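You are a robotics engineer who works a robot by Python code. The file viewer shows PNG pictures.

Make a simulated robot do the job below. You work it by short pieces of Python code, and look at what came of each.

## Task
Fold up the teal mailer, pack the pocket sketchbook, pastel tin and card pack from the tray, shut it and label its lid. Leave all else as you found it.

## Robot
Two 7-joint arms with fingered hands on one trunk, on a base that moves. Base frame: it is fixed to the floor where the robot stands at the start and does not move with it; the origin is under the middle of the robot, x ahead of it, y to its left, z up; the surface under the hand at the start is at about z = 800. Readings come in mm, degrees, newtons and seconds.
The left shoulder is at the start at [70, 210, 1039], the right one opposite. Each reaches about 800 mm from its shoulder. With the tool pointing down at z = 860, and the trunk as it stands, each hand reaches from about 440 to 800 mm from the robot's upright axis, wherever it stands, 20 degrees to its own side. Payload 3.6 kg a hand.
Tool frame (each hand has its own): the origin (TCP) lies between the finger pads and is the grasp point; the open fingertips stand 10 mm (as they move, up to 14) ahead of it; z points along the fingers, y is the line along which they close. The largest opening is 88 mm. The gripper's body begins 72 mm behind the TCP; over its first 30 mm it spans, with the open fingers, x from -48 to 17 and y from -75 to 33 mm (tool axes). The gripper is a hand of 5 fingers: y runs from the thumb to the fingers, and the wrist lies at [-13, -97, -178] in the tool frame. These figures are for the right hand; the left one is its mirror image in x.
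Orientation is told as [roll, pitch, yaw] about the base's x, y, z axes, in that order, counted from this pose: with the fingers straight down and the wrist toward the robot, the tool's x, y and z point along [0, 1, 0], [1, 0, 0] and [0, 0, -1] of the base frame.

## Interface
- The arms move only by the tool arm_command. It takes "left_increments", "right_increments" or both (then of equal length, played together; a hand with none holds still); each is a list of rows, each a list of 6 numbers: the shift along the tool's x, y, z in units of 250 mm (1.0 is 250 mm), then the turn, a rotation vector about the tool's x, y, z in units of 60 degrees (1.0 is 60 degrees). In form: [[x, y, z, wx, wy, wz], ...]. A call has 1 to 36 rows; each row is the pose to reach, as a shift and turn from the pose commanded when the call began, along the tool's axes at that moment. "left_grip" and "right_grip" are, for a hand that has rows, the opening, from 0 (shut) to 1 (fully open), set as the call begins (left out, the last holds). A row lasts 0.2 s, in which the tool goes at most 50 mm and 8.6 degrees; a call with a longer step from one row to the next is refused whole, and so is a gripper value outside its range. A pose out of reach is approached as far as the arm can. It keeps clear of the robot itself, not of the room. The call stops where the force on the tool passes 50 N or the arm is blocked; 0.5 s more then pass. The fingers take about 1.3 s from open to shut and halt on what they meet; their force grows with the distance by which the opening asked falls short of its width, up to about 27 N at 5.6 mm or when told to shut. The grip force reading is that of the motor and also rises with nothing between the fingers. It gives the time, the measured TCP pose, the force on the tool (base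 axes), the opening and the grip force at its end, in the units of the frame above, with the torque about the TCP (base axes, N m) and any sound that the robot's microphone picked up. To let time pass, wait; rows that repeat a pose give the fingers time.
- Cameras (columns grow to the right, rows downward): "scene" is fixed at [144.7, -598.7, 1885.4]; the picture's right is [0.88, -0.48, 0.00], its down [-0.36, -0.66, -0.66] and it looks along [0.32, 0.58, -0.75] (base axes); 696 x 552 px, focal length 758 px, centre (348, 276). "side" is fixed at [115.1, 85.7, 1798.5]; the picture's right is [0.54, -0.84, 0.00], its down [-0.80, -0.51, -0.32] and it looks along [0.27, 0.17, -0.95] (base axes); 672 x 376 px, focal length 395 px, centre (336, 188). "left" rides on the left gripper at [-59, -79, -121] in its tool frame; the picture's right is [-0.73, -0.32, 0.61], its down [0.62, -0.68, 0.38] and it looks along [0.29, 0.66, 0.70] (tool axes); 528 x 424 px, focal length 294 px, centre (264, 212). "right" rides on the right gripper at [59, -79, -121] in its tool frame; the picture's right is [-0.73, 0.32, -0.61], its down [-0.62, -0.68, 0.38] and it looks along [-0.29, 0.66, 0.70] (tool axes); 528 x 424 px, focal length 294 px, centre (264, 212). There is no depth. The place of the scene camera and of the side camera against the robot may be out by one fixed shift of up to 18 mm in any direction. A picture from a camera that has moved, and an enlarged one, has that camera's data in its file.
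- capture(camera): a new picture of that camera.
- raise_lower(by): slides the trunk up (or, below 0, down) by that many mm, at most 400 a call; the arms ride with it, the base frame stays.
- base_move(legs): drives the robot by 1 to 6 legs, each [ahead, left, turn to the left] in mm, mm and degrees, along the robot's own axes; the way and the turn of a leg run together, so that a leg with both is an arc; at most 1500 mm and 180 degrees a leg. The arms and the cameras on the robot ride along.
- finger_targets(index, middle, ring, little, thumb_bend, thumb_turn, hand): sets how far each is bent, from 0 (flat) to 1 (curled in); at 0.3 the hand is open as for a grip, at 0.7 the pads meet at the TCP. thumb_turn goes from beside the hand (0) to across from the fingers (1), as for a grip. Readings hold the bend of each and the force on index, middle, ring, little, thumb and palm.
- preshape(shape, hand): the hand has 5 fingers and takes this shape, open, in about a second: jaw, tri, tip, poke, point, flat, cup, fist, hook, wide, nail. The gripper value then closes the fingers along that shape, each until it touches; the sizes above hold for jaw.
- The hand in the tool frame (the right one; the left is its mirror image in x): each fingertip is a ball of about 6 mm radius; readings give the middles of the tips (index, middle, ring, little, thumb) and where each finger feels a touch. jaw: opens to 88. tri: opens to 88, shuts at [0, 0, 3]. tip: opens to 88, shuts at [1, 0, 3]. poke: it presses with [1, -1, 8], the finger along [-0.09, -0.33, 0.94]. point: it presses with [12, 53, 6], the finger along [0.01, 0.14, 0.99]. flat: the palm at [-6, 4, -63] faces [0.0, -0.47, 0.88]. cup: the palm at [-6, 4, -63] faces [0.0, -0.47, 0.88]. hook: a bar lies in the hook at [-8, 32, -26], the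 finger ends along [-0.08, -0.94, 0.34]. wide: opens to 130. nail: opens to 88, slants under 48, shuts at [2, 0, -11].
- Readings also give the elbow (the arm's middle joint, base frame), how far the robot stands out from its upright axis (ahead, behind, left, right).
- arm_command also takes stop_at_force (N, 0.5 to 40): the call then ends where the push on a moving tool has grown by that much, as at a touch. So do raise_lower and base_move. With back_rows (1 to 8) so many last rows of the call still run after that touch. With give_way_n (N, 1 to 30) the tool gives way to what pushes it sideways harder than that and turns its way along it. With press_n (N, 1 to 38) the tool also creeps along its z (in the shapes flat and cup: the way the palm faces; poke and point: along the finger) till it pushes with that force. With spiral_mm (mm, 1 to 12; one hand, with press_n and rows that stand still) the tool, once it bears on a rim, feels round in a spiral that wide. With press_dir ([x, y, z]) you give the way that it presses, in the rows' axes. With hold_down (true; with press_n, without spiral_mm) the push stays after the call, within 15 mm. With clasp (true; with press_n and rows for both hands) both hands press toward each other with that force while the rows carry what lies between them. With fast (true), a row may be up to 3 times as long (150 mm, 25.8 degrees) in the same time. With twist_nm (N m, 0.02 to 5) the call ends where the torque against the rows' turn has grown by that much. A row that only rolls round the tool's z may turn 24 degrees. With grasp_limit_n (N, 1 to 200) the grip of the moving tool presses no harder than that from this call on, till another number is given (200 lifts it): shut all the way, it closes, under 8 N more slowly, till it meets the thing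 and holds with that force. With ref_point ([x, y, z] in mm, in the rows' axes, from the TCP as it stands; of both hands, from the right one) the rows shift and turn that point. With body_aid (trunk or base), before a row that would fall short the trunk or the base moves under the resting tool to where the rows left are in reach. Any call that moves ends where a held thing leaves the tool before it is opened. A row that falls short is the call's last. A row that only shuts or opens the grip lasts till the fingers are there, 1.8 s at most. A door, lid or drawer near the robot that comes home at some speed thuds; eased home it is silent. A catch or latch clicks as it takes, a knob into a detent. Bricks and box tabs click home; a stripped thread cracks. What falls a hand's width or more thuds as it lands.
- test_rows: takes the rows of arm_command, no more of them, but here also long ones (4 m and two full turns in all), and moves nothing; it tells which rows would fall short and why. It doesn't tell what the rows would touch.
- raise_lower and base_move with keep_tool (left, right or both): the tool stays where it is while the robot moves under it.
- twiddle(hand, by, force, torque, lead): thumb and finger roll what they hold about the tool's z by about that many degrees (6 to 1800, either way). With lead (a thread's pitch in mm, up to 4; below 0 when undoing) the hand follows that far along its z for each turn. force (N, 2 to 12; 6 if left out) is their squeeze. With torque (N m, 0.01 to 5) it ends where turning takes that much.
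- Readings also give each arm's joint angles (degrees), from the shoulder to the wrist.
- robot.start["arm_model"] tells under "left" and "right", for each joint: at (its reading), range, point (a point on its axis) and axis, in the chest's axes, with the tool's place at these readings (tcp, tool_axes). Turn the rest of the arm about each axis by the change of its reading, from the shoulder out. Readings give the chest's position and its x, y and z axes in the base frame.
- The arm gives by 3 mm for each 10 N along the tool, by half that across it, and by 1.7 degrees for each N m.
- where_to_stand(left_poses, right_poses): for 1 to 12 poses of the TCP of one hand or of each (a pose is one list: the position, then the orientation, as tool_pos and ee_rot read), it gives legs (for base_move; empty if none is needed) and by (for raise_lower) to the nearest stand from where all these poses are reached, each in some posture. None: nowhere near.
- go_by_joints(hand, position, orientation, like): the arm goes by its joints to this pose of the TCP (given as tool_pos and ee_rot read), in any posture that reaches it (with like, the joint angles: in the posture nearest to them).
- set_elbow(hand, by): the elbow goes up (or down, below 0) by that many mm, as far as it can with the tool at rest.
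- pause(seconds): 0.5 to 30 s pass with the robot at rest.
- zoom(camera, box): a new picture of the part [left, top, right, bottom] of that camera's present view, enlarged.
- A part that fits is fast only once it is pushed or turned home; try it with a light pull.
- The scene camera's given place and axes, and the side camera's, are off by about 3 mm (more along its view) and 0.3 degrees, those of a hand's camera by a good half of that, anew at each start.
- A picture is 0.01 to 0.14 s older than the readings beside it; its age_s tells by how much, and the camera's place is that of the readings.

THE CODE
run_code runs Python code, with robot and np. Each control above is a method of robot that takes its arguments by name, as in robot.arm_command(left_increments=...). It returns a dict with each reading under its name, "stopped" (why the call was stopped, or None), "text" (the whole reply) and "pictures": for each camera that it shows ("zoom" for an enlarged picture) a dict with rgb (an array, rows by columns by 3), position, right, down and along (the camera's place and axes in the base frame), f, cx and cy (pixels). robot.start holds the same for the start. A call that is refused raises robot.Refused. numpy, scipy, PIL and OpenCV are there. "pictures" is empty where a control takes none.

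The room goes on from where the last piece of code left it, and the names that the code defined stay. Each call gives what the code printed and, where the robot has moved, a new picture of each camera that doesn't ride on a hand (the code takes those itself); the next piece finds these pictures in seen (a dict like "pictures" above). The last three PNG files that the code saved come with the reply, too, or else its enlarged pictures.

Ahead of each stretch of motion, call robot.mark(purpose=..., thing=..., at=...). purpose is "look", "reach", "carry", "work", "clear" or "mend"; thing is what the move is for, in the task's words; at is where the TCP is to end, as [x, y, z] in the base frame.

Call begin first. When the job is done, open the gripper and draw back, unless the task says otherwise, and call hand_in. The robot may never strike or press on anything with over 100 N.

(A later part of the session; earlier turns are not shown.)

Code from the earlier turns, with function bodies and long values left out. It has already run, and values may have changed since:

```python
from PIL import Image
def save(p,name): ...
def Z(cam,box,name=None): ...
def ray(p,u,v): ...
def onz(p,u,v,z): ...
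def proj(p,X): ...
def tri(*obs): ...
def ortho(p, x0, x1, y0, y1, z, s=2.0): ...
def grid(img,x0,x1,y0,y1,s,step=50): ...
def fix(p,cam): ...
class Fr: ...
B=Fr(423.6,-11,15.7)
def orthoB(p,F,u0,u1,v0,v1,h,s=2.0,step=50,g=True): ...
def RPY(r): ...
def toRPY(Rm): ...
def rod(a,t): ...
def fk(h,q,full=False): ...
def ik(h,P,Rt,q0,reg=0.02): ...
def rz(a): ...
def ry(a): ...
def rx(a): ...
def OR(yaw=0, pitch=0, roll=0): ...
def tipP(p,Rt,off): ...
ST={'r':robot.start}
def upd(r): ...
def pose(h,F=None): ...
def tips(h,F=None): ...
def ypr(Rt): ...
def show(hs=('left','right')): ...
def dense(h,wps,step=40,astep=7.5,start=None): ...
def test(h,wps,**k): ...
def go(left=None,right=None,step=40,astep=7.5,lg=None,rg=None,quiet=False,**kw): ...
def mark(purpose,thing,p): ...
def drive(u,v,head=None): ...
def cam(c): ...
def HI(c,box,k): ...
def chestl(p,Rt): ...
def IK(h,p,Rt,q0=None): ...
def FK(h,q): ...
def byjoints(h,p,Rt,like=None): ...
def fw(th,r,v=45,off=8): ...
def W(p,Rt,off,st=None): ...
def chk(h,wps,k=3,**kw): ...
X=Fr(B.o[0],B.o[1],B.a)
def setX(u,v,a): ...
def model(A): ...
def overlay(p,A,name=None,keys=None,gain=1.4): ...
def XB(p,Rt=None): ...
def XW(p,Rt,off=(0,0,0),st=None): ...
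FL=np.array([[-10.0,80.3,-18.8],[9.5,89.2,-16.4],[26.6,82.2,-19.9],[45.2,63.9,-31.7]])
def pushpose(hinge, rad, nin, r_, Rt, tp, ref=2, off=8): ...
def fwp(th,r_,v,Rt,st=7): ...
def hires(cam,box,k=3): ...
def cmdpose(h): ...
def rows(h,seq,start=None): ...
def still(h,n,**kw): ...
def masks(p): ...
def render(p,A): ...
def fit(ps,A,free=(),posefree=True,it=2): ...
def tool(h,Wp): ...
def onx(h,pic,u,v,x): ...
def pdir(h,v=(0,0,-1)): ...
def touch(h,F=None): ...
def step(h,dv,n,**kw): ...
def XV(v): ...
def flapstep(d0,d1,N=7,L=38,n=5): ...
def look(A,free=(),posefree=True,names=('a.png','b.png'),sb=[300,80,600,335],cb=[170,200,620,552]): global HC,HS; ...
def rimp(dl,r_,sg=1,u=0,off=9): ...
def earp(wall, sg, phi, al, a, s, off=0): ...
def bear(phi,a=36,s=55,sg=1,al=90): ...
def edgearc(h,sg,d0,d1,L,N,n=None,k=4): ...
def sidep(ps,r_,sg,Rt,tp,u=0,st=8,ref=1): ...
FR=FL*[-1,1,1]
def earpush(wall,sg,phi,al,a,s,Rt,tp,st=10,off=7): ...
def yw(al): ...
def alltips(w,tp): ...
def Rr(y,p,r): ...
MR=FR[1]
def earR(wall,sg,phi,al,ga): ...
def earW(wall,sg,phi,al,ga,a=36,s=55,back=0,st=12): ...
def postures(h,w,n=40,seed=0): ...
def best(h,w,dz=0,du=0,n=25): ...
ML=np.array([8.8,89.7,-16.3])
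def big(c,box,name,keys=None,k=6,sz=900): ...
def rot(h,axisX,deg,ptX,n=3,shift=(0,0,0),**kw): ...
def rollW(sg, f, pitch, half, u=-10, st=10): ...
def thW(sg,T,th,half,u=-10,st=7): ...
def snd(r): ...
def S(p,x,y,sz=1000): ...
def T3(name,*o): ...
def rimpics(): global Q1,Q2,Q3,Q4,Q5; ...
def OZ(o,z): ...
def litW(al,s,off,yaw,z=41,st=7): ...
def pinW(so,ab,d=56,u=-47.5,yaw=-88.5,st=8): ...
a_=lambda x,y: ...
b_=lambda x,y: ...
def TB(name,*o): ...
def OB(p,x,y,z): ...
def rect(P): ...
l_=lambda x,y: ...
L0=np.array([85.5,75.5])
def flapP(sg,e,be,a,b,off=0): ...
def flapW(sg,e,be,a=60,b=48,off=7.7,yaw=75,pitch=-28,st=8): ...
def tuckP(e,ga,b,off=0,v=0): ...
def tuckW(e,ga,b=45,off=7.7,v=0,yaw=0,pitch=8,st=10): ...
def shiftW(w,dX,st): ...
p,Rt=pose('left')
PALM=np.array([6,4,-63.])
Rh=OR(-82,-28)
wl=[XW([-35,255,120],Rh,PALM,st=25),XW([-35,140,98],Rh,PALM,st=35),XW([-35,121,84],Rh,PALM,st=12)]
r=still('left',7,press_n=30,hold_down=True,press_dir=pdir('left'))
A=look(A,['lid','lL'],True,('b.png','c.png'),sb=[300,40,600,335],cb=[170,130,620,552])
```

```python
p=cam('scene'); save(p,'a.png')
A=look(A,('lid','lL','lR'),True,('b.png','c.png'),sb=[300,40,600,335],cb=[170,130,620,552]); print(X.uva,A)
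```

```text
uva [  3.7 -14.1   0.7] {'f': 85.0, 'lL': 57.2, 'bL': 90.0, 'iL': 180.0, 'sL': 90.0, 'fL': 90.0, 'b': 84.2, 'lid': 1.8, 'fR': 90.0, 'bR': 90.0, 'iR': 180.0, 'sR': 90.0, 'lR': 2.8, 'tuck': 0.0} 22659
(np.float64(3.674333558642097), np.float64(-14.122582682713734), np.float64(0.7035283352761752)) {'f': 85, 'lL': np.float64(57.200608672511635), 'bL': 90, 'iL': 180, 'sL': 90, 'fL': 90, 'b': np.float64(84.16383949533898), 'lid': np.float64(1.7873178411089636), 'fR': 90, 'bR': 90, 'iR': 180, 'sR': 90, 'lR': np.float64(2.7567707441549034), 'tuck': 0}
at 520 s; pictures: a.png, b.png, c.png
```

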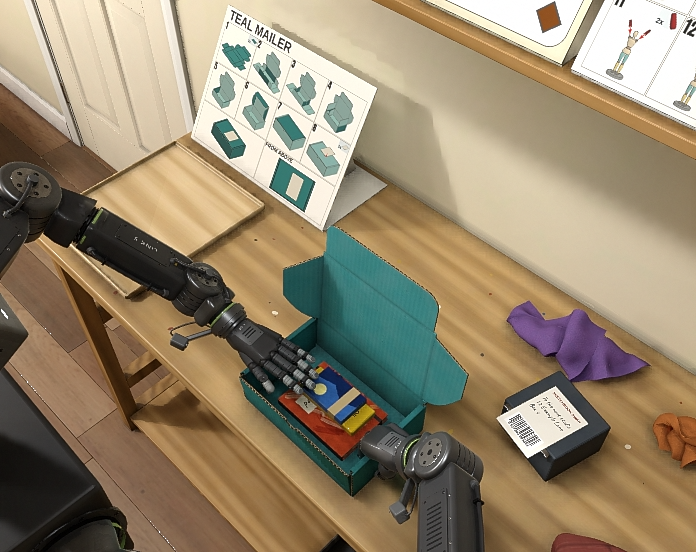

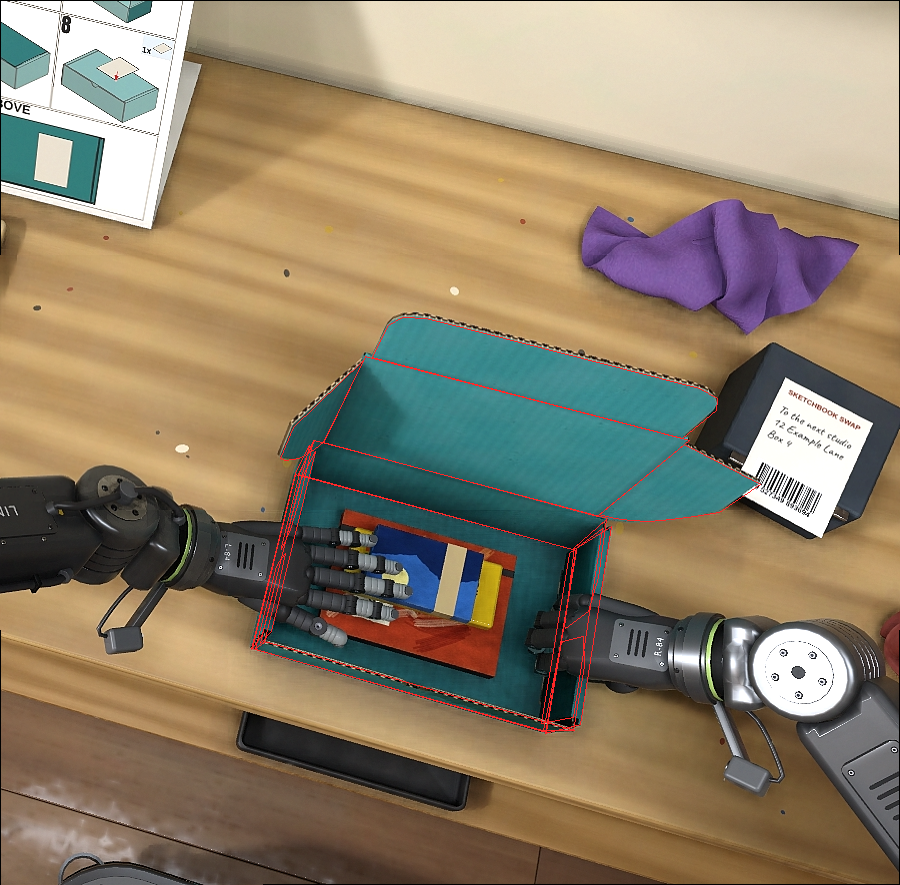

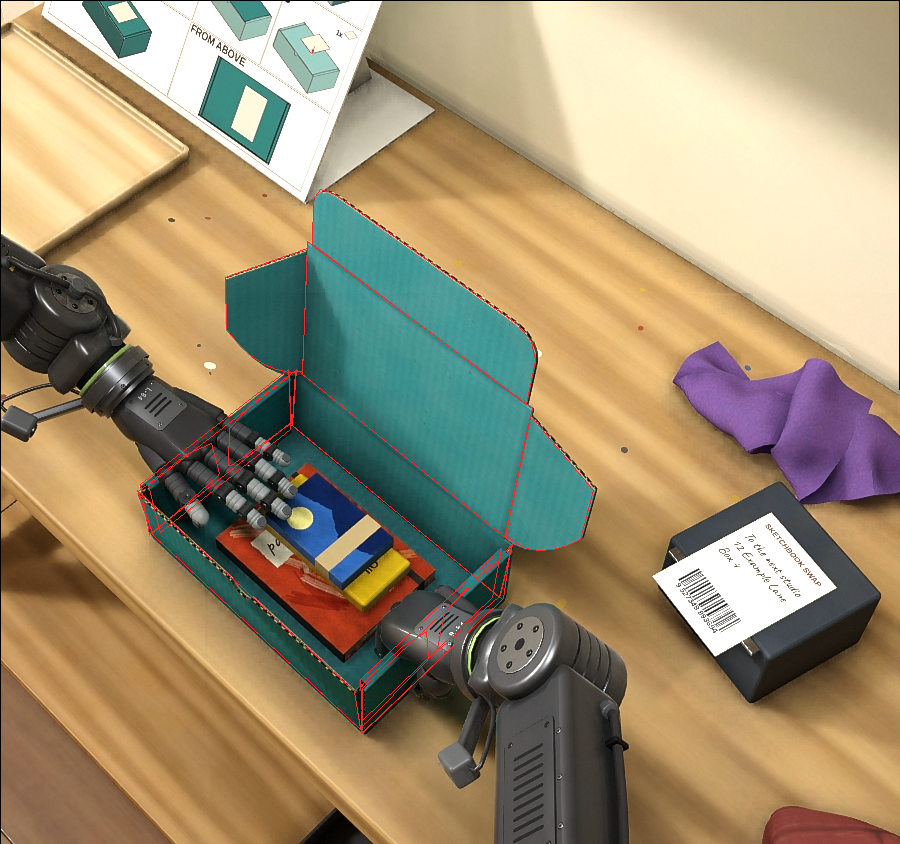

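```python
Pb=HI('scene',[185,0,385,235],6); save(Pb,'a.png'); im=Image.open('a.png'); print(im.size)
Pb2=HI('side',[230,0,370,125],6); save(Pb2,'b.png')
```

```text
(1200, 1410)
at 520 s; pictures: a.png, b.png
```

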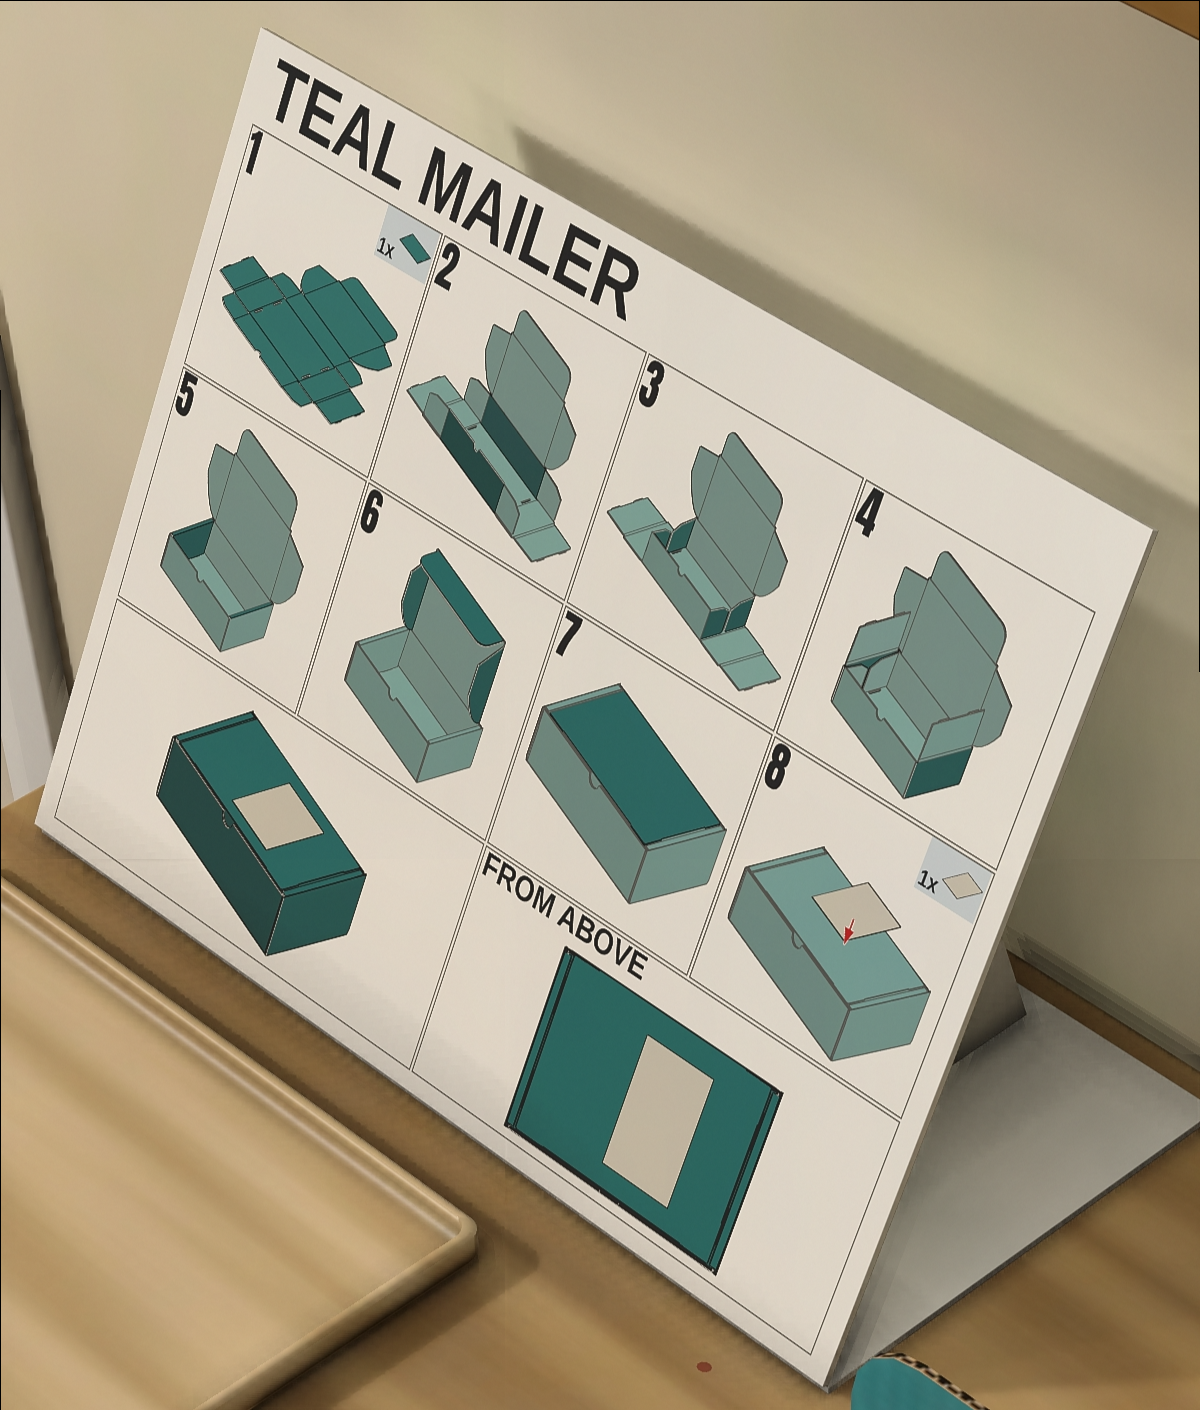

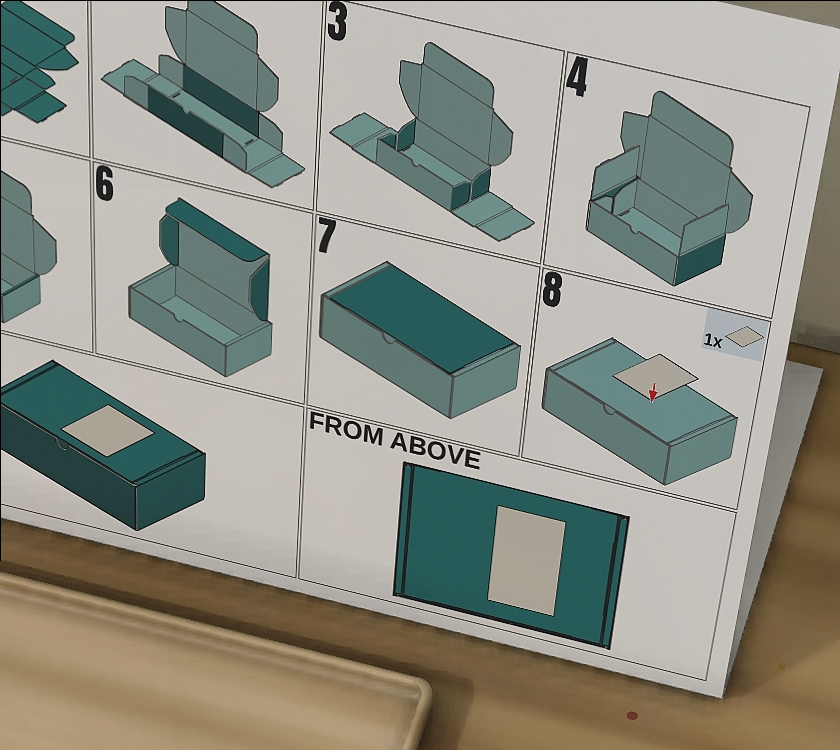

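```python
import cv2
dst=np.float32([[80,124],[80,-124],[-80,-124],[-80,124]])
for box,lab in (([[404,461],[630,516],[610,649],[393,595]],[[497,505],[566,522],[554,616],[488,599]]),([[566,946],[783,1093],[716,1275],[505,1125]],[[648,1034],[714,1079],[668,1208],[603,1162]])):
    H=cv2.getPerspectiveTransform(np.float32(box),dst); L=cv2.perspectiveTransform(np.float32([lab]),H)[0]; print(L.round(1),L.mean(0).round(1))
fr=flapW(-1,94,0,a=58,b=50,off=12)
p,Rt=pose('right')
wp=[(p+[0,0,14],Rt,7),(p+[0,0,100],Rt,25)]
print(fr[0],ypr(fr[1]))
seq=[shiftW(fr,[-45,-45,15],40),shiftW(fr,[3,-27,0],25),fr]
for w in seq: print(w[0].round(), (X.l(B.w(w[0]+FR@w[1].T))).round().tolist())
test('right',wp+seq)
chk('right',wp+seq+[flapW(-1,e,b_,a=58,b=b) for e,b_,b in ((93,6,50),(92,18,50),(91,31,50),(90,45,50),(88,58,50),(88,72,48),(89,85,44),(91,98,42),(92,112,42))],k=4)
```

```text
[[ 55.9  18.9]
 [ 55.7 -57.2]
 [-57.1 -57.6]
 [-56.3  17.3]] [ -0.4 -19.7]
[[ 57.1  17.8]
 [ 57.1 -57.6]
 [-56.5 -58. ]
 [-56.4  17.7]] [  0.3 -20. ]
[ 101.54618632 -238.48872926   78.22037873] [ 75.70352834 -28.           0.        ]
[  57. -284.   93.] [[57.0, -208.0, 148.0], [78.0, -204.0, 150.0], [92.0, -216.0, 149.0], [105.0, -242.0, 151.0]]
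[ 105. -265.   78.] [[105.0, -190.0, 133.0], [126.0, -186.0, 135.0], [140.0, -198.0, 134.0], [153.0, -224.0, 136.0]]
[ 102. -238.   78.] [[102.0, -163.0, 133.0], [123.0, -159.0, 135.0], [137.0, -171.0, 134.0], [150.0, -197.0, 136.0]]
right 18 every row is in reach
right fingertips at the last pose, as now bent (base frame): [[583.0, -207.0, 873.0], [597.0, -206.0, 873.0], [610.0, -206.0, 876.0], [624.0, -210.0, 885.0], [588.0, -221.0, 866.0]]
[ -22. -133.   19.] [ 58.  52. -78.  92. 112. -53. -68.] 0.0
[ -22. -133.   91.] [ 66.  56. -76.  99. 113. -58. -61.] 0.0
[  26. -224.  101.] [ 58.  60. -66.  80. 131. -64. -81.] 0.0
[  89. -272.   83.] [ 60.  47. -63.  47. 139. -76. -95.] 0.0
[ 102. -245.   78.] [ 61.  43. -64.  46. 138. -73. -94.] 0.0
[  85. -239.   79.] [ 57.  48. -62.  56. 138. -69. -91.] 0.0
[  61. -233.   79.] [ 53.  53. -59.  66. 137. -65. -88.] 0.0
[  39. -218.   77.] [ 48.  56. -56.  75. 135. -61. -86.] 0.0
[  25. -199.   78.] [ 44.  57. -54.  82. 133. -57. -82.] 0.0
at 520 s; pictures: scene, side
```

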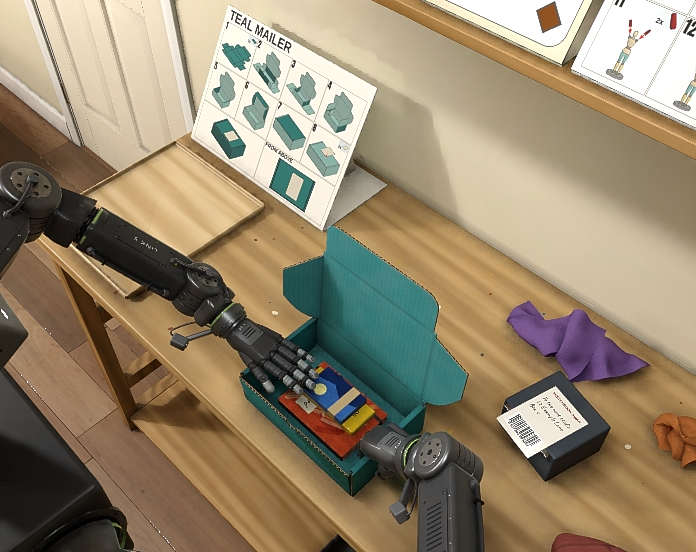

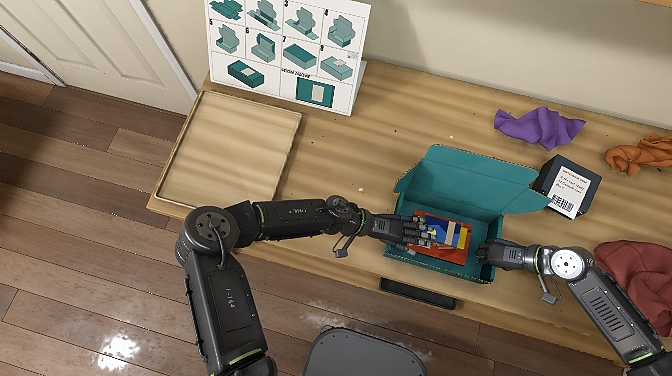

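```python
p,Rt=pose('right')
mark('clear','teal mailer right wall',p+[0,0,100])
r=go(right=[(p+[0,0,14],Rt,7),(p+[0,0,100],Rt,25)],rg=0.36)
upd(robot.preshape(shape='flat',hand='right'))
fr=flapW(-1,94,0,a=58,b=50,off=12)
mark('reach','right lid flap of the teal mailer',fr[0])
w1=shiftW(fr,[-45,-45,15],40); w2=shiftW(fr,[3,-27,0],25)
r=go(right=[w1,w2,(fr[0],fr[1],14)],stop_at_force=None) if False else go(right=[w1,w2,(fr[0],fr[1],14)])
show(); print(tips('right',X).round(1))
A=look(A,('lid','lL','lR'),True,('b.png','c.png'),sb=[300,40,600,335],cb=[170,130,620,552]); print(X.uva)
```

```text
t 522.5 stopped: None
right tcp [ -18.7 -133.4  109.2] ypr [89.9 -7.8 -0.2] F [ 0.1 -0.1 -0.3] gap 30.1 ff [0.0, 0.1, 0.0, 0.0, 0.0, 0.0] q [ 67  56 -75 100 114 -60 -58]
t 527.0 stopped: None
right tcp [  99.7 -240.5   76.5] ypr [ 75.8 -28.2   0. ] F [-0.1  1.1  0.1] gap 0.1 ff [0.0, 0.0, 0.1, 0.1, 0.0, 0.0] q [ 59  46 -64  51 139 -71 -93]
t 527.0 stopped: None
left tcp [-33.4  80.   21.5] ypr [-80.7 -26.7  -0.9] F [-0.1 -0.1 30.2] gap 80.5 ff [0.0, 0.0, 0.0, 0.1, 30.4, 0.0] q [  80   46 -119   98    1   22   64]
right tcp [  99.7 -240.5   76.5] ypr [ 75.8 -28.2   0. ] F [-0.1  1.1  0.1] gap 0.1 ff [0.0, 0.0, 0.1, 0.1, 0.0, 0.0] q [ 59  46 -64  51 139 -71 -93]
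[[ 100.  -166.5  127.9]
 [ 120.6 -161.1  132.8]
 [ 136.8 -174.1  132.7]
 [ 148.4 -199.3  132.8]
 [  65.8 -196.1  133.4]]
uva [  3.8 -14.4   0.6] {'f': 85.0, 'lL': 57.0, 'bL': 90.0, 'iL': 180.0, 'sL': 90.0, 'fL': 90.0, 'b': 84.2, 'lid': 2.0, 'fR': 90.0, 'bR': 90.0, 'iR': 180.0, 'sR': 90.0, 'lR': 3.1, 'tuck': 0.0} 22808
(np.float64(3.7851899657596713), np.float64(-14.410861467136545), np.float64(0.5968000960322879))
at 527 s; pictures: scene, side, b.png, c.png
```

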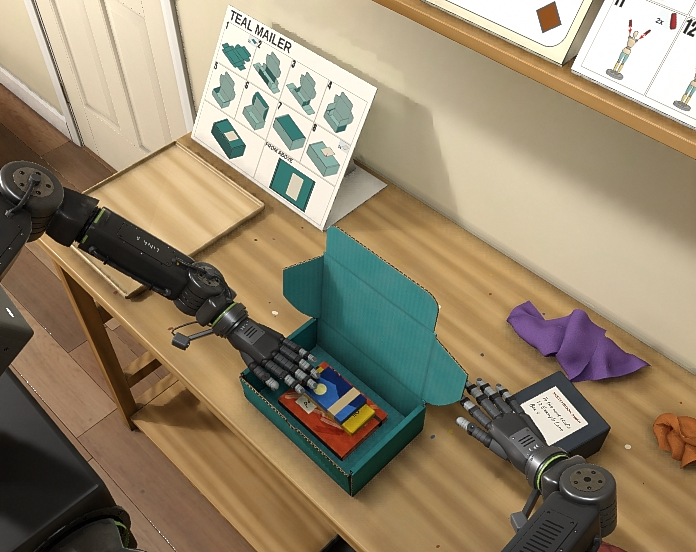

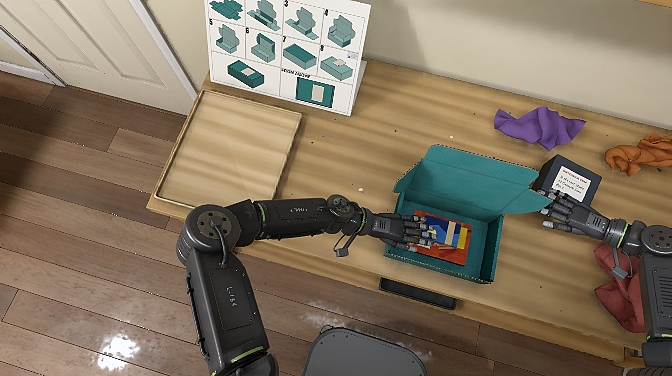

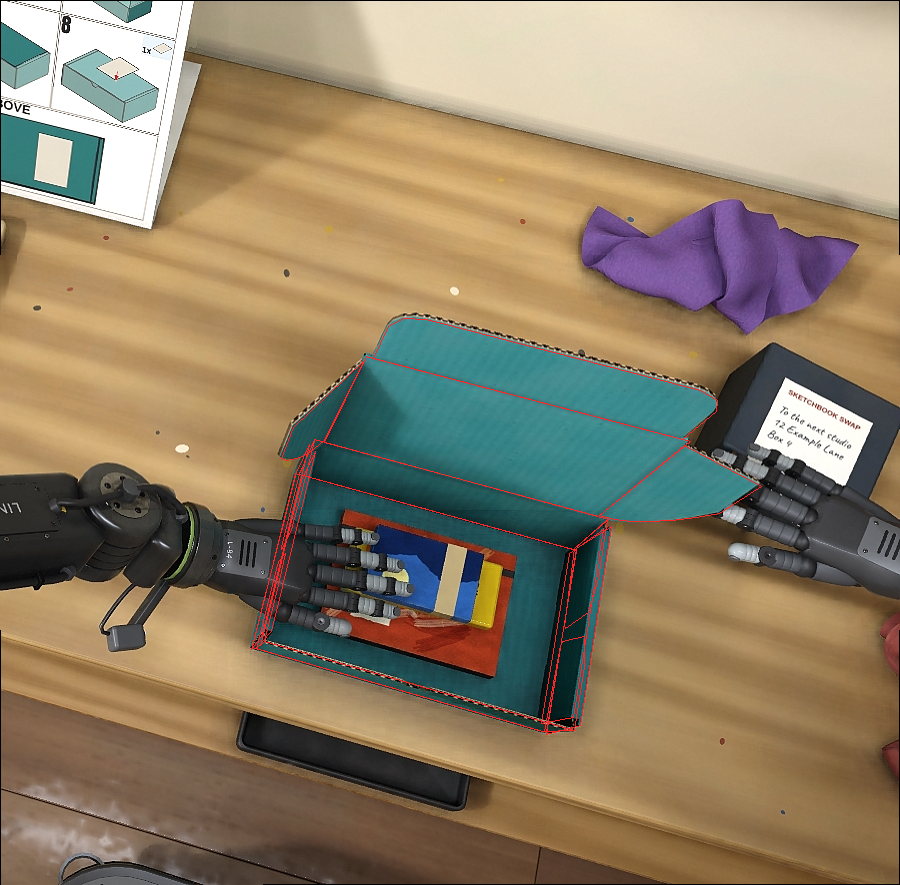

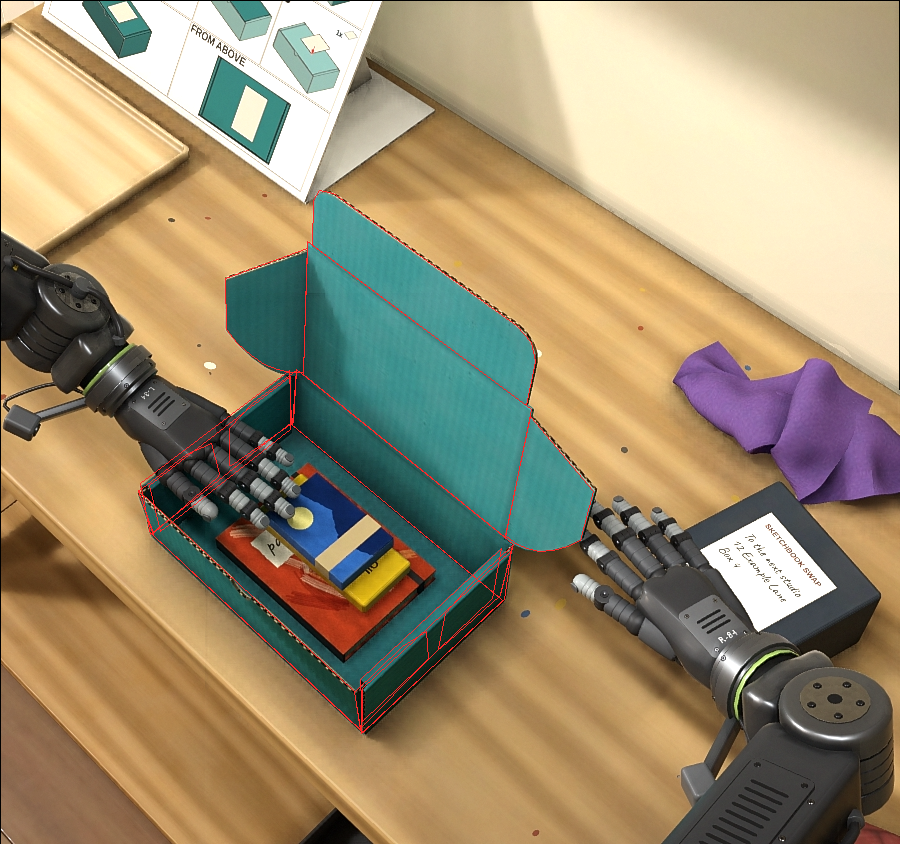

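```python
W=[flapW(-1,e,b_,a=60,b=b) for e,b_,b in ((93,6,52),(92,18,52),(91,31,52))]
mark('work','right lid flap of the teal mailer',W[-1][0])
r=go(right=W)
show(); print(tips('right',X).round(1), touch('right'),touch('left'))
A=look(A,('lid','lL','lR'),True,('b.png','c.png'),sb=[300,40,600,335],cb=[170,130,620,552]); print(X.uva)
```

```text
t 528.9 stopped: None
right tcp [  67.6 -238.4   81.1] ypr [ 75.3 -27.9   0.1] F [ 1.8 -1.4 -1.6] gap 80.6 ff [2.1, 0.0, 0.0, 0.1, 0.0, 0.1] q [ 55  54 -62  66 139 -65 -89]
t 528.9 stopped: None
left tcp [-34.   80.2  22.5] ypr [-80.8 -26.8  -0.7] F [-1.5  1.4 30. ] gap 80.5 ff [0.1, 0.0, 0.0, 0.0, 30.3, 0.0] q [  80   46 -119   98    1   22   64]
right tcp [  67.6 -238.4   81.1] ypr [ 75.3 -27.9   0.1] F [ 1.8 -1.4 -1.6] gap 80.6 ff [2.1, 0.0, 0.0, 0.1, 0.0, 0.1] q [ 55  54 -62  66 139 -65 -89]
[[  68.  -163.8  142.5]
 [  89.3 -158.2  137. ]
 [ 105.5 -171.2  137. ]
 [ 116.9 -196.5  137.2]
 [  34.4 -192.8  138. ]] [[63.2, -162.1, 141.3], None, None, None, None] [None, None, None, None, [-57.3, 119.4, 76.0]]
uva [ -0.5 -16.3  -1.4] {'f': 85.0, 'lL': 56.5, 'bL': 90.0, 'iL': 180.0, 'sL': 90.0, 'fL': 90.0, 'b': 84.2, 'lid': 6.3, 'fR': 90.0, 'bR': 90.0, 'iR': 180.0, 'sR': 90.0, 'lR': 20.3, 'tuck': 0.0} 22830
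(np.float64(-0.5269905866235738), np.float64(-16.25570279333551), np.float64(-1.440223729534536))
at 529 s; pictures: scene, side, b.png, c.png
```

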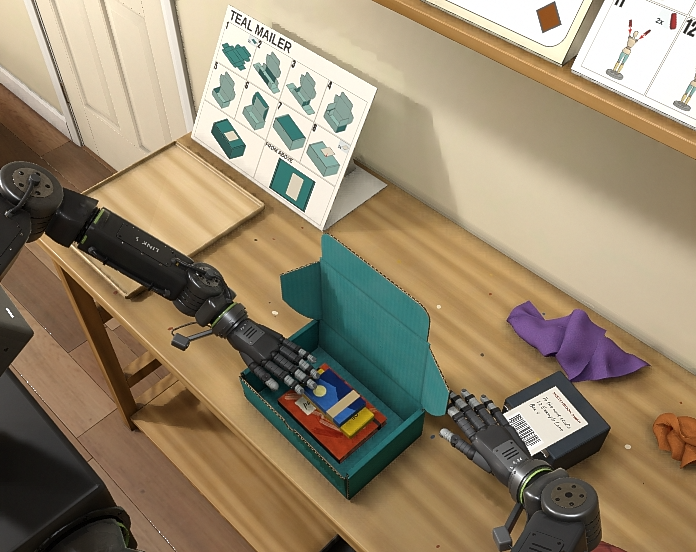

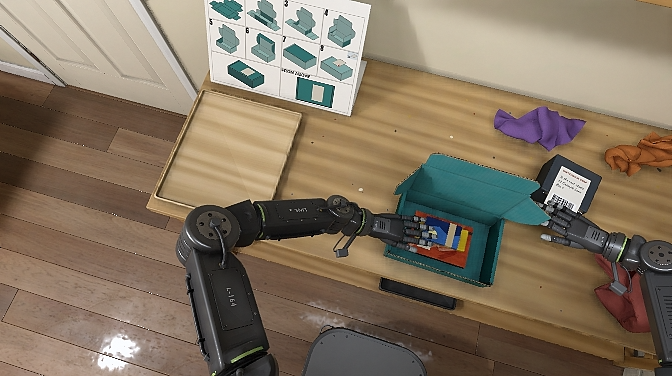

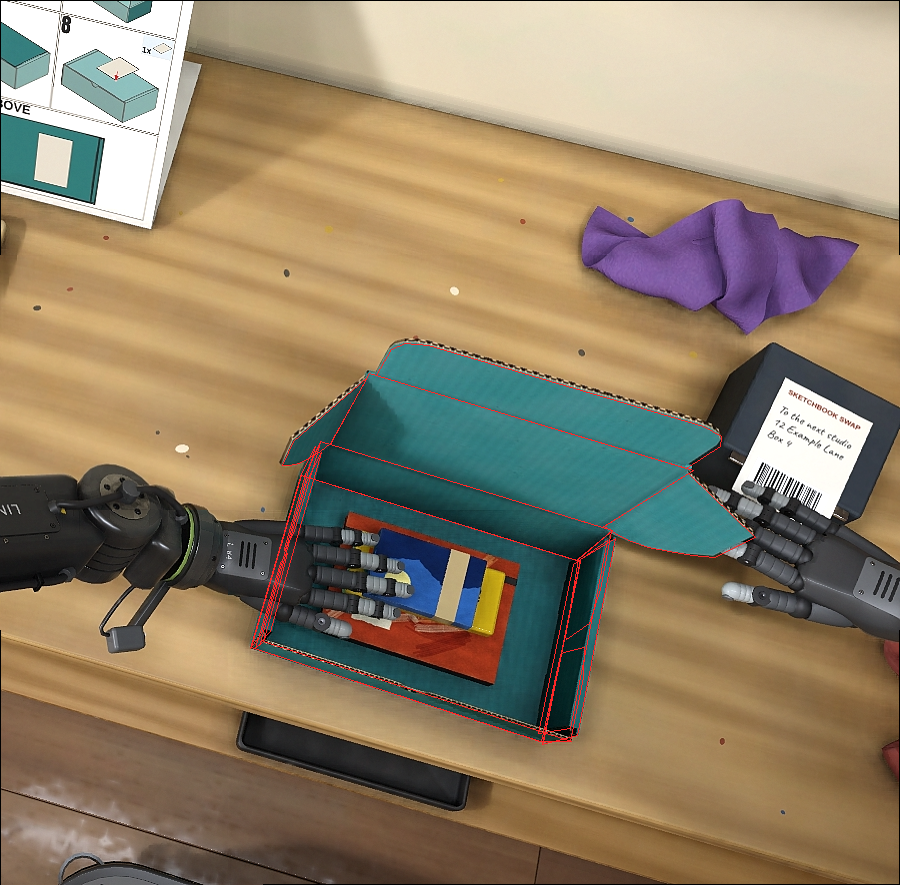

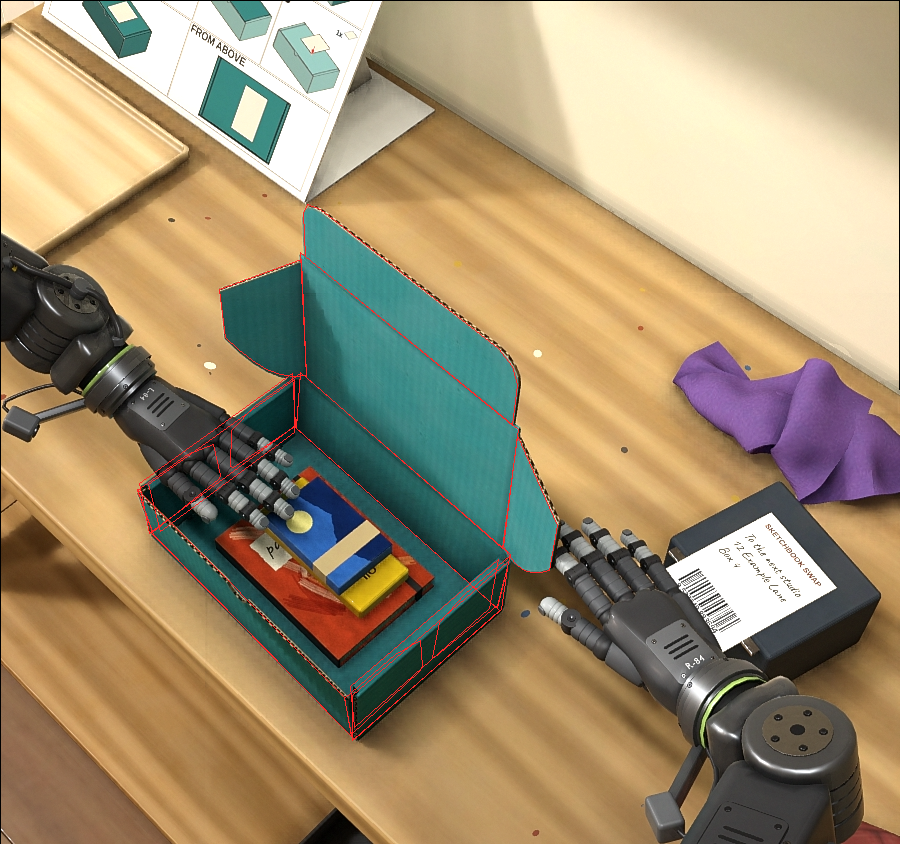

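```python
print(np.array(ST['r']['right_fingertips']))
FR=np.array(ST['r']['right_fingertips'])[:4]
W=[flapW(-1,e,b_,a=a,b=b) for e,b_,a,b in ((89,32,64,51),(88,45,64,49),(88,58,64,47),(88,72,66,46),(89,85,70,44),(91,98,74,42),(92,111,78,42))]
for w in W: print(w[0].round(), (X.l(B.w(w[0]+FR[:2]@w[1].T))).round().tolist())
mark('work','right lid flap of the teal mailer',W[-1][0])
r=go(right=W)
show(); print(tips('right',X).round(1), touch('right'),touch('left'))
A['lR']=110
A=look(A,('lid','lL','lR'),True,('b.png','c.png'),sb=[300,40,600,335],cb=[170,130,620,552]); print(X.uva)
```

```text
[[  9.8  82.1 -26. ]
 [ -9.3  89.3 -16. ]
 [-28.3  81.9 -19.9]
 [-46.   63.1 -30.1]
 [ 34.6  47.4 -39.2]]
[  52. -239.   78.] [[64.0, -160.0, 139.0], [85.0, -155.0, 134.0]]
[  42. -232.   77.] [[54.0, -153.0, 139.0], [75.0, -148.0, 133.0]]
[  34. -224.   77.] [[46.0, -146.0, 139.0], [67.0, -140.0, 133.0]]
[  22. -215.   81.] [[33.0, -137.0, 142.0], [54.0, -132.0, 137.0]]
[  13. -207.   88.] [[24.0, -130.0, 149.0], [46.0, -124.0, 144.0]]
[  12. -198.   94.] [[23.0, -121.0, 155.0], [45.0, -115.0, 150.0]]
[  12. -188.   99.] [[23.0, -110.0, 160.0], [44.0, -104.0, 155.0]]
t 532.6 stopped: None
right tcp [  10.6 -188.4   99.4] ypr [ 73.7 -28.1  -0.1] F [-0.5 -3.3 -0.2] gap 0.0 ff [0.0, 1.9, 0.1, 0.0, 0.0, 0.0] q [ 51  64 -64  93 138 -48 -80]
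t 532.6 stopped: None
left tcp [-33.8  80.1  22.4] ypr [-80.8 -26.7  -0.8] F [-1.1  0.3 29.9] gap 80.5 ff [0.0, 0.0, 0.1, 0.0, 29.7, 0.1] q [  81   46 -119   98    1   22   64]
right tcp [  10.6 -188.4   99.4] ypr [ 73.7 -28.1  -0.1] F [-0.5 -3.3 -0.2] gap 0.0 ff [0.0, 1.9, 0.1, 0.0, 0.0, 0.0] q [ 51  64 -64  93 138 -48 -80]
[[  21.1 -110.6  151.6]
 [  40.5 -104.8  157.4]
 [  58.9 -118.3  155.6]
 [  70.5 -143.5  155.7]
 [ -12.1 -140.3  156.3]] [None, [46.2, -100.1, 158.2], None, None, None] [None, None, None, None, [-57.4, 118.9, 77.2]]
uva [ -0.4 -16.2  -1.4] {'f': 85.0, 'lL': 57.5, 'bL': 90.0, 'iL': 180.0, 'sL': 90.0, 'fL': 90.0, 'b': 84.2, 'lid': 3.7, 'fR': 90.0, 'bR': 90.0, 'iR': 180.0, 'sR': 90.0, 'lR': 110.2, 'tuck': 0.0} 22961
(np.float64(-0.391121061150453), np.float64(-16.22111953694644), np.float64(-1.429687105887036))
at 533 s; pictures: scene, side, b.png, c.png
```

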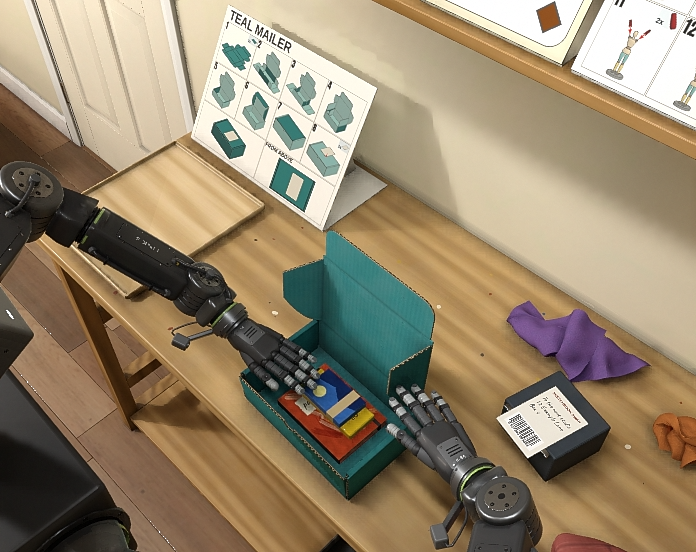

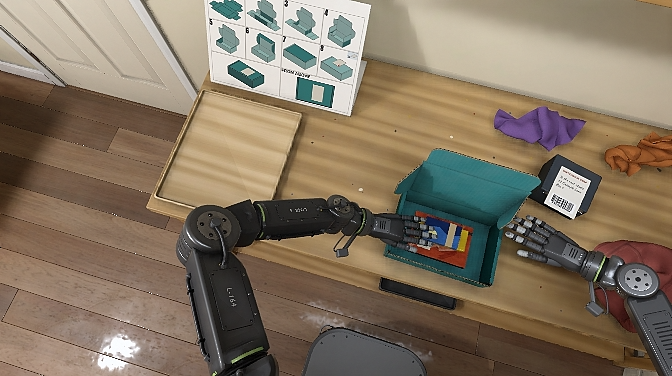

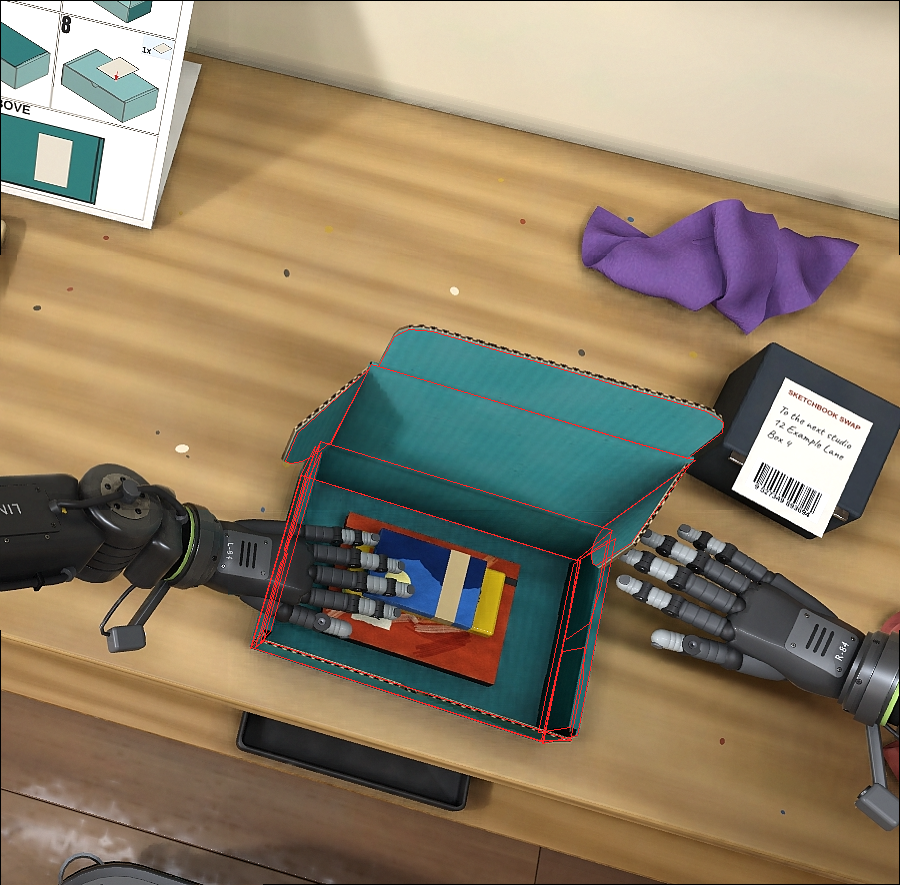

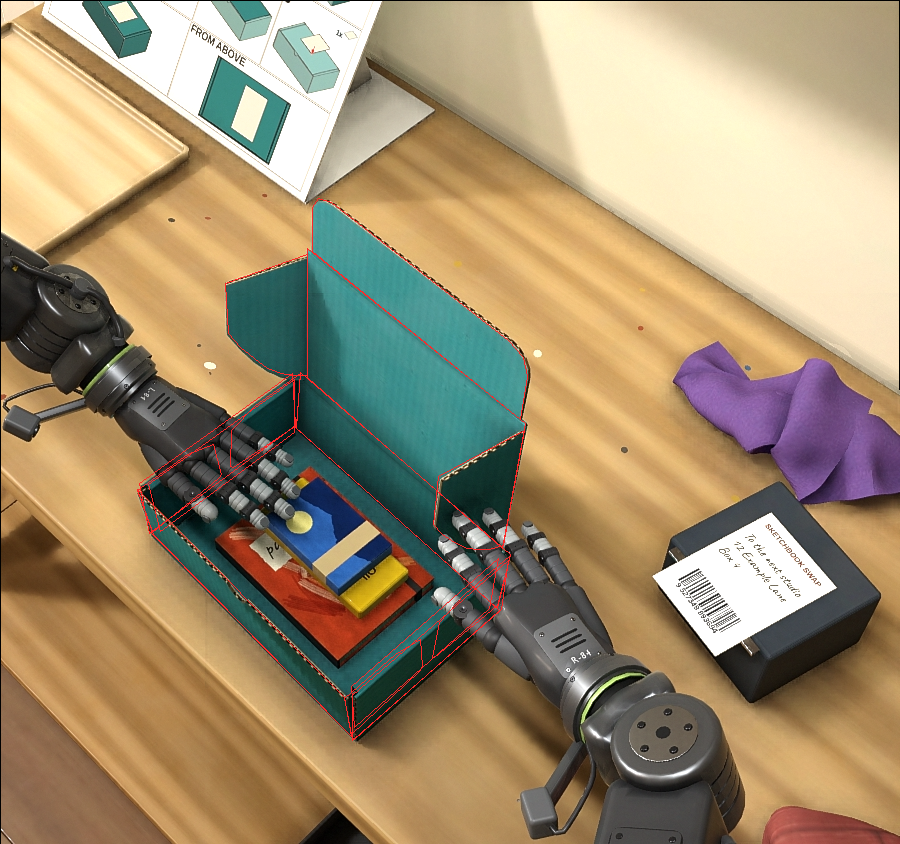

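```python
FR=np.array([[10,80.3,-18.8],[-9.5,89.2,-16.4],[-26.6,82.2,-19.9],[-45.2,63.9,-31.7]])
print(np.array(ST['r']['left_fingertips']))
TH={-1:np.array([34.6,47.4,-39.2]),1:np.array([-34.6,47.4,-39.2])}
def lidP(e,a,b,v):
    e=np.radians(e); return np.array([L0[0]-a*np.cos(e)-b*np.sin(e),v,L0[1]+a*np.sin(e)-b*np.cos(e)])
def lidC(e,p):
    e=np.radians(e); q=np.array([p[0]-L0[0],p[2]-L0[1]]); return np.array([q@[-np.cos(e),np.sin(e)],q@[-np.sin(e),-np.cos(e)],p[1]])
def cornerW(sg,e,a=122,vt=118,roll=None,yaw=65,back=0,st=10):
    roll=max(0,(92-e)*0.5) if roll is None else roll
    Rt=ry(-roll)@OR(-sg*yaw,-28)
    I=(FL if sg>0 else FR)[0]-20*np.array([-sg*0.07,0.88,0.47])
    p=lidP(e,a,-9-back,0)-Rt@I
    p[1]=sg*vt-(Rt@TH[sg])[1]
    return XB(p,Rt)+(st,)
for e,a in ((92,122),(75,120),(60,116),(45,112),(30,110),(22,110)):
    w=cornerW(-1,e,a); P=X.l(B.w(w[0]+np.vstack([FR,TH[-1],[59,-79,-121],[-13,-97,-178]])@w[1].T)) if False else np.array([X.l(B.w(w[0]+w[1]@o)) for o in np.vstack([FR,TH[-1],[59,-79,-121],[-13,-97,-178]])])
    print(e,'idx',lidC(e,P[0]).round(),'mid',lidC(e,P[1]).round(),'thumb',lidC(e,P[4]).round(),P[4].round(),'cam',P[5].round(),'wrist',P[6].round())
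for h,sg in (('right',-1),('left',1)):
    W=[cornerW(sg,92,122,175,st=40),cornerW(sg,92,122,118,st=30)]+[cornerW(sg,e,a,st=20) for e,a in ((75,120),(60,116),(45,112),(30,110),(22,110))]
    chk(h,W,k=2); test(h,W)
```

```text
[[ -9.9  81.4 -21. ]
 [ 10.1  89.7 -15.5]
 [ 26.5  82.1 -19.3]
 [ 46.   65.4 -30.7]
 [-29.   48.4 -40.1]]
92 idx [122. -16. -93.] mid [125. -38. -93.] thumb [ 123.   23. -118.] [  67. -118.  200.] cam [ -18. -244.  213.] wrist [  29. -313.  254.]
75 idx [119. -16. -93.] mid [119. -38. -93.] thumb [ 126.   22. -118.] [  32. -118.  192.] cam [ -55. -244.  192.] wrist [ -14. -313.  240.]
60 idx [114. -16. -93.] mid [111. -37. -93.] thumb [ 126.   21. -118.] [   4. -118.  174.] cam [ -81. -244.  163.] wrist [ -48. -313.  216.]
45 idx [109. -16. -93.] mid [103. -36. -93.] thumb [ 126.   19. -118.] [ -17. -118.  151.] cam [-101. -244.  129.] wrist [ -74. -313.  186.]
30 idx [106. -15. -93.] mid [ 98. -35. -93.] thumb [ 127.   17. -118.] [ -34. -118.  124.] cam [-113. -244.   91.] wrist [ -95. -313.  151.]
22 idx [106. -15. -93.] mid [ 96. -34. -93.] thumb [ 129.   16. -118.] [ -40. -118.  109.] cam [-118. -244.   71.] wrist [-103. -313.  132.]
[  35. -202.  114.] [ 51.  62. -60.  89. 135. -49. -76.] 0.0
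[  83. -229.  143.] [ 55.  59. -58.  80. 131. -52. -70.] 0.0
[  84. -172.  143.] [ 56.  55. -59.  86. 124. -45. -61.] 0.0
[  57. -172.  139.] [ 47.  61. -54.  97. 124. -36. -68.] 0.0
[  36. -171.  125.] [ 35.  63. -47. 103. 126. -30. -79.] 0.0
[  21. -171.  107.] [ 21.  62. -35. 106. 128. -27. -92.] 0.0
[  10. -170.   87.] [   8.   56.  -24.  106.  127.  -29. -105.] 0.0
right 14 every row is in reach
right fingertips at the last pose, as now bent (base frame): [[445.0, -118.0, 927.0], [458.0, -112.0, 942.0], [475.0, -125.0, 950.0], [487.0, -150.0, 954.0], [417.0, -149.0, 910.0]]
[-13.  99.  42.] [  83.   48. -118.   96.   -2.   24.   70.] 0.0
[ 30. 136.  83.] [  88.   51. -117.   92.   -4.   28.   77.] 0.0
[ 72. 174. 123.] [  92.   52. -115.   86.   -7.   33.   85.] 0.0
[ 93. 164. 143.] [  93.   50. -114.   84.   -9.   31.   90.] 0.0
[ 78. 136. 141.] [  90.   51. -111.   92.  -12.   22.   89.] 0.0
[ 54. 136. 132.] [  82.   57. -103.  101.  -15.   16.   79.] 0.0
[ 36. 137. 116.] [ 68.  60. -91. 105. -15.  12.  67.] 0.0
[ 23. 137.  97.] [ 49.  61. -75. 107. -15.  11.  53.] 0.0
[ 13. 137.  75.] [ 32.  58. -59. 106. -15.  14.  38.] 0.0
left 17 every row is in reach
left fingertips at the last pose, as now bent (base frame): [[392.0, 67.0, 929.0], [410.0, 70.0, 941.0], [416.0, 88.0, 948.0], [415.0, 115.0, 954.0], [359.0, 85.0, 911.0]]
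at 533 s; pictures: scene, side
```

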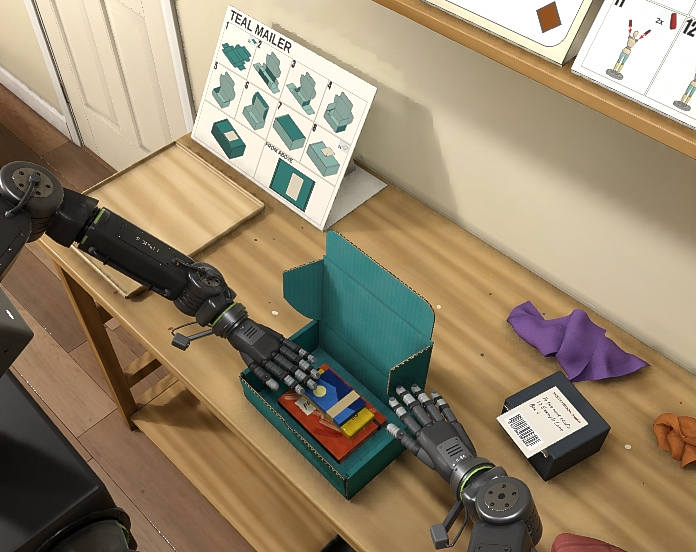

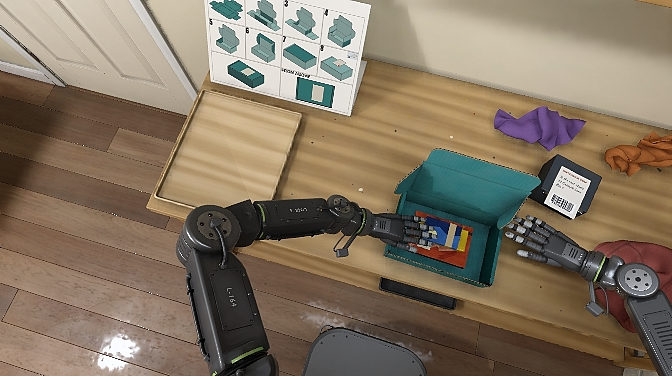

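```python
def idxW(sg,pX,yaw,st,pitch=-28):
    return XW(np.array(pX,float),OR(-sg*yaw,pitch),(FL if sg>0 else FR)[0],st=st)
wr0=idxW(-1,[28,-140,160],73,18)
wr1=idxW(-1,[40,-172,170],71,25)
mark('clear','right lid flap',wr1[0])
r=go(right=[wr0,wr1],quiet=True)
p,Rt=pose('left')
wl=[(p+[0,0,18],Rt,9), idxW(1,[-40,90,130],77,45), idxW(1,[-5,168,170],72,45), idxW(1,[45,176,185],69,40), idxW(1,[88,158,195],66,30), cornerW(1,92,122,144,back=4,st=20)]
wr=[idxW(-1,[85,-162,192],67,10), cornerW(-1,92,122,144,back=4,st=8)]
mark('reach','lid corners of the teal mailer',wl[-1][0])
r=go(left=wl,right=wr)
print(tips('right',X).round(1)); print(tips('left',X).round(1))
A['lR']=55
A=look(A,('lid','lL','lR'),True,('b.png','c.png'),sb=[300,40,600,335],cb=[170,130,620,552]); print(X.uva)
```

```text
t 538.6 stopped: None
left tcp [ 92.  166.9 139.2] ypr [-66.8 -29.2   0.3] F [-0.4 -0.2 -0.9] gap 80.5 ff [0.0, 0.0, 0.1, 0.0, 0.0, 0.1] q [  96   50 -120   86    1   30   82]
right tcp [  87.1 -198.5  143.4] ypr [ 63.8 -28.    0.1] F [-0.1  1.1  0.6] gap 0.0 ff [0.0, 0.0, 0.0, 0.0, 0.0, 0.0] q [ 60  59 -65  84 132 -46 -68]
[[ 108.7 -120.2  196.2]
 [ 129.4 -119.7  200. ]
 [ 144.2 -134.7  199.4]
 [ 151.3 -161.5  199.5]
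 [  70.5 -144.3  200.3]]
[[104.  125.9 197.2]
 [126.4 125.3 196.5]
 [137.7 139.9 196.2]
 [147.  166.3 198.1]
 [ 65.7 151.  197.4]]
uva [  0.  -16.5  -1.3] {'f': 85.0, 'lL': 57.2, 'bL': 90.0, 'iL': 180.0, 'sL': 90.0, 'fL': 90.0, 'b': 84.2, 'lid': 2.0, 'fR': 90.0, 'bR': 90.0, 'iR': 180.0, 'sR': 90.0, 'lR': 55.3, 'tuck': 0.0} 25263
(np.float64(0.03833156919724966), np.float64(-16.500666627492613), np.float64(-1.3353674870256838))
at 539 s; pictures: scene, side, b.png, c.png
```

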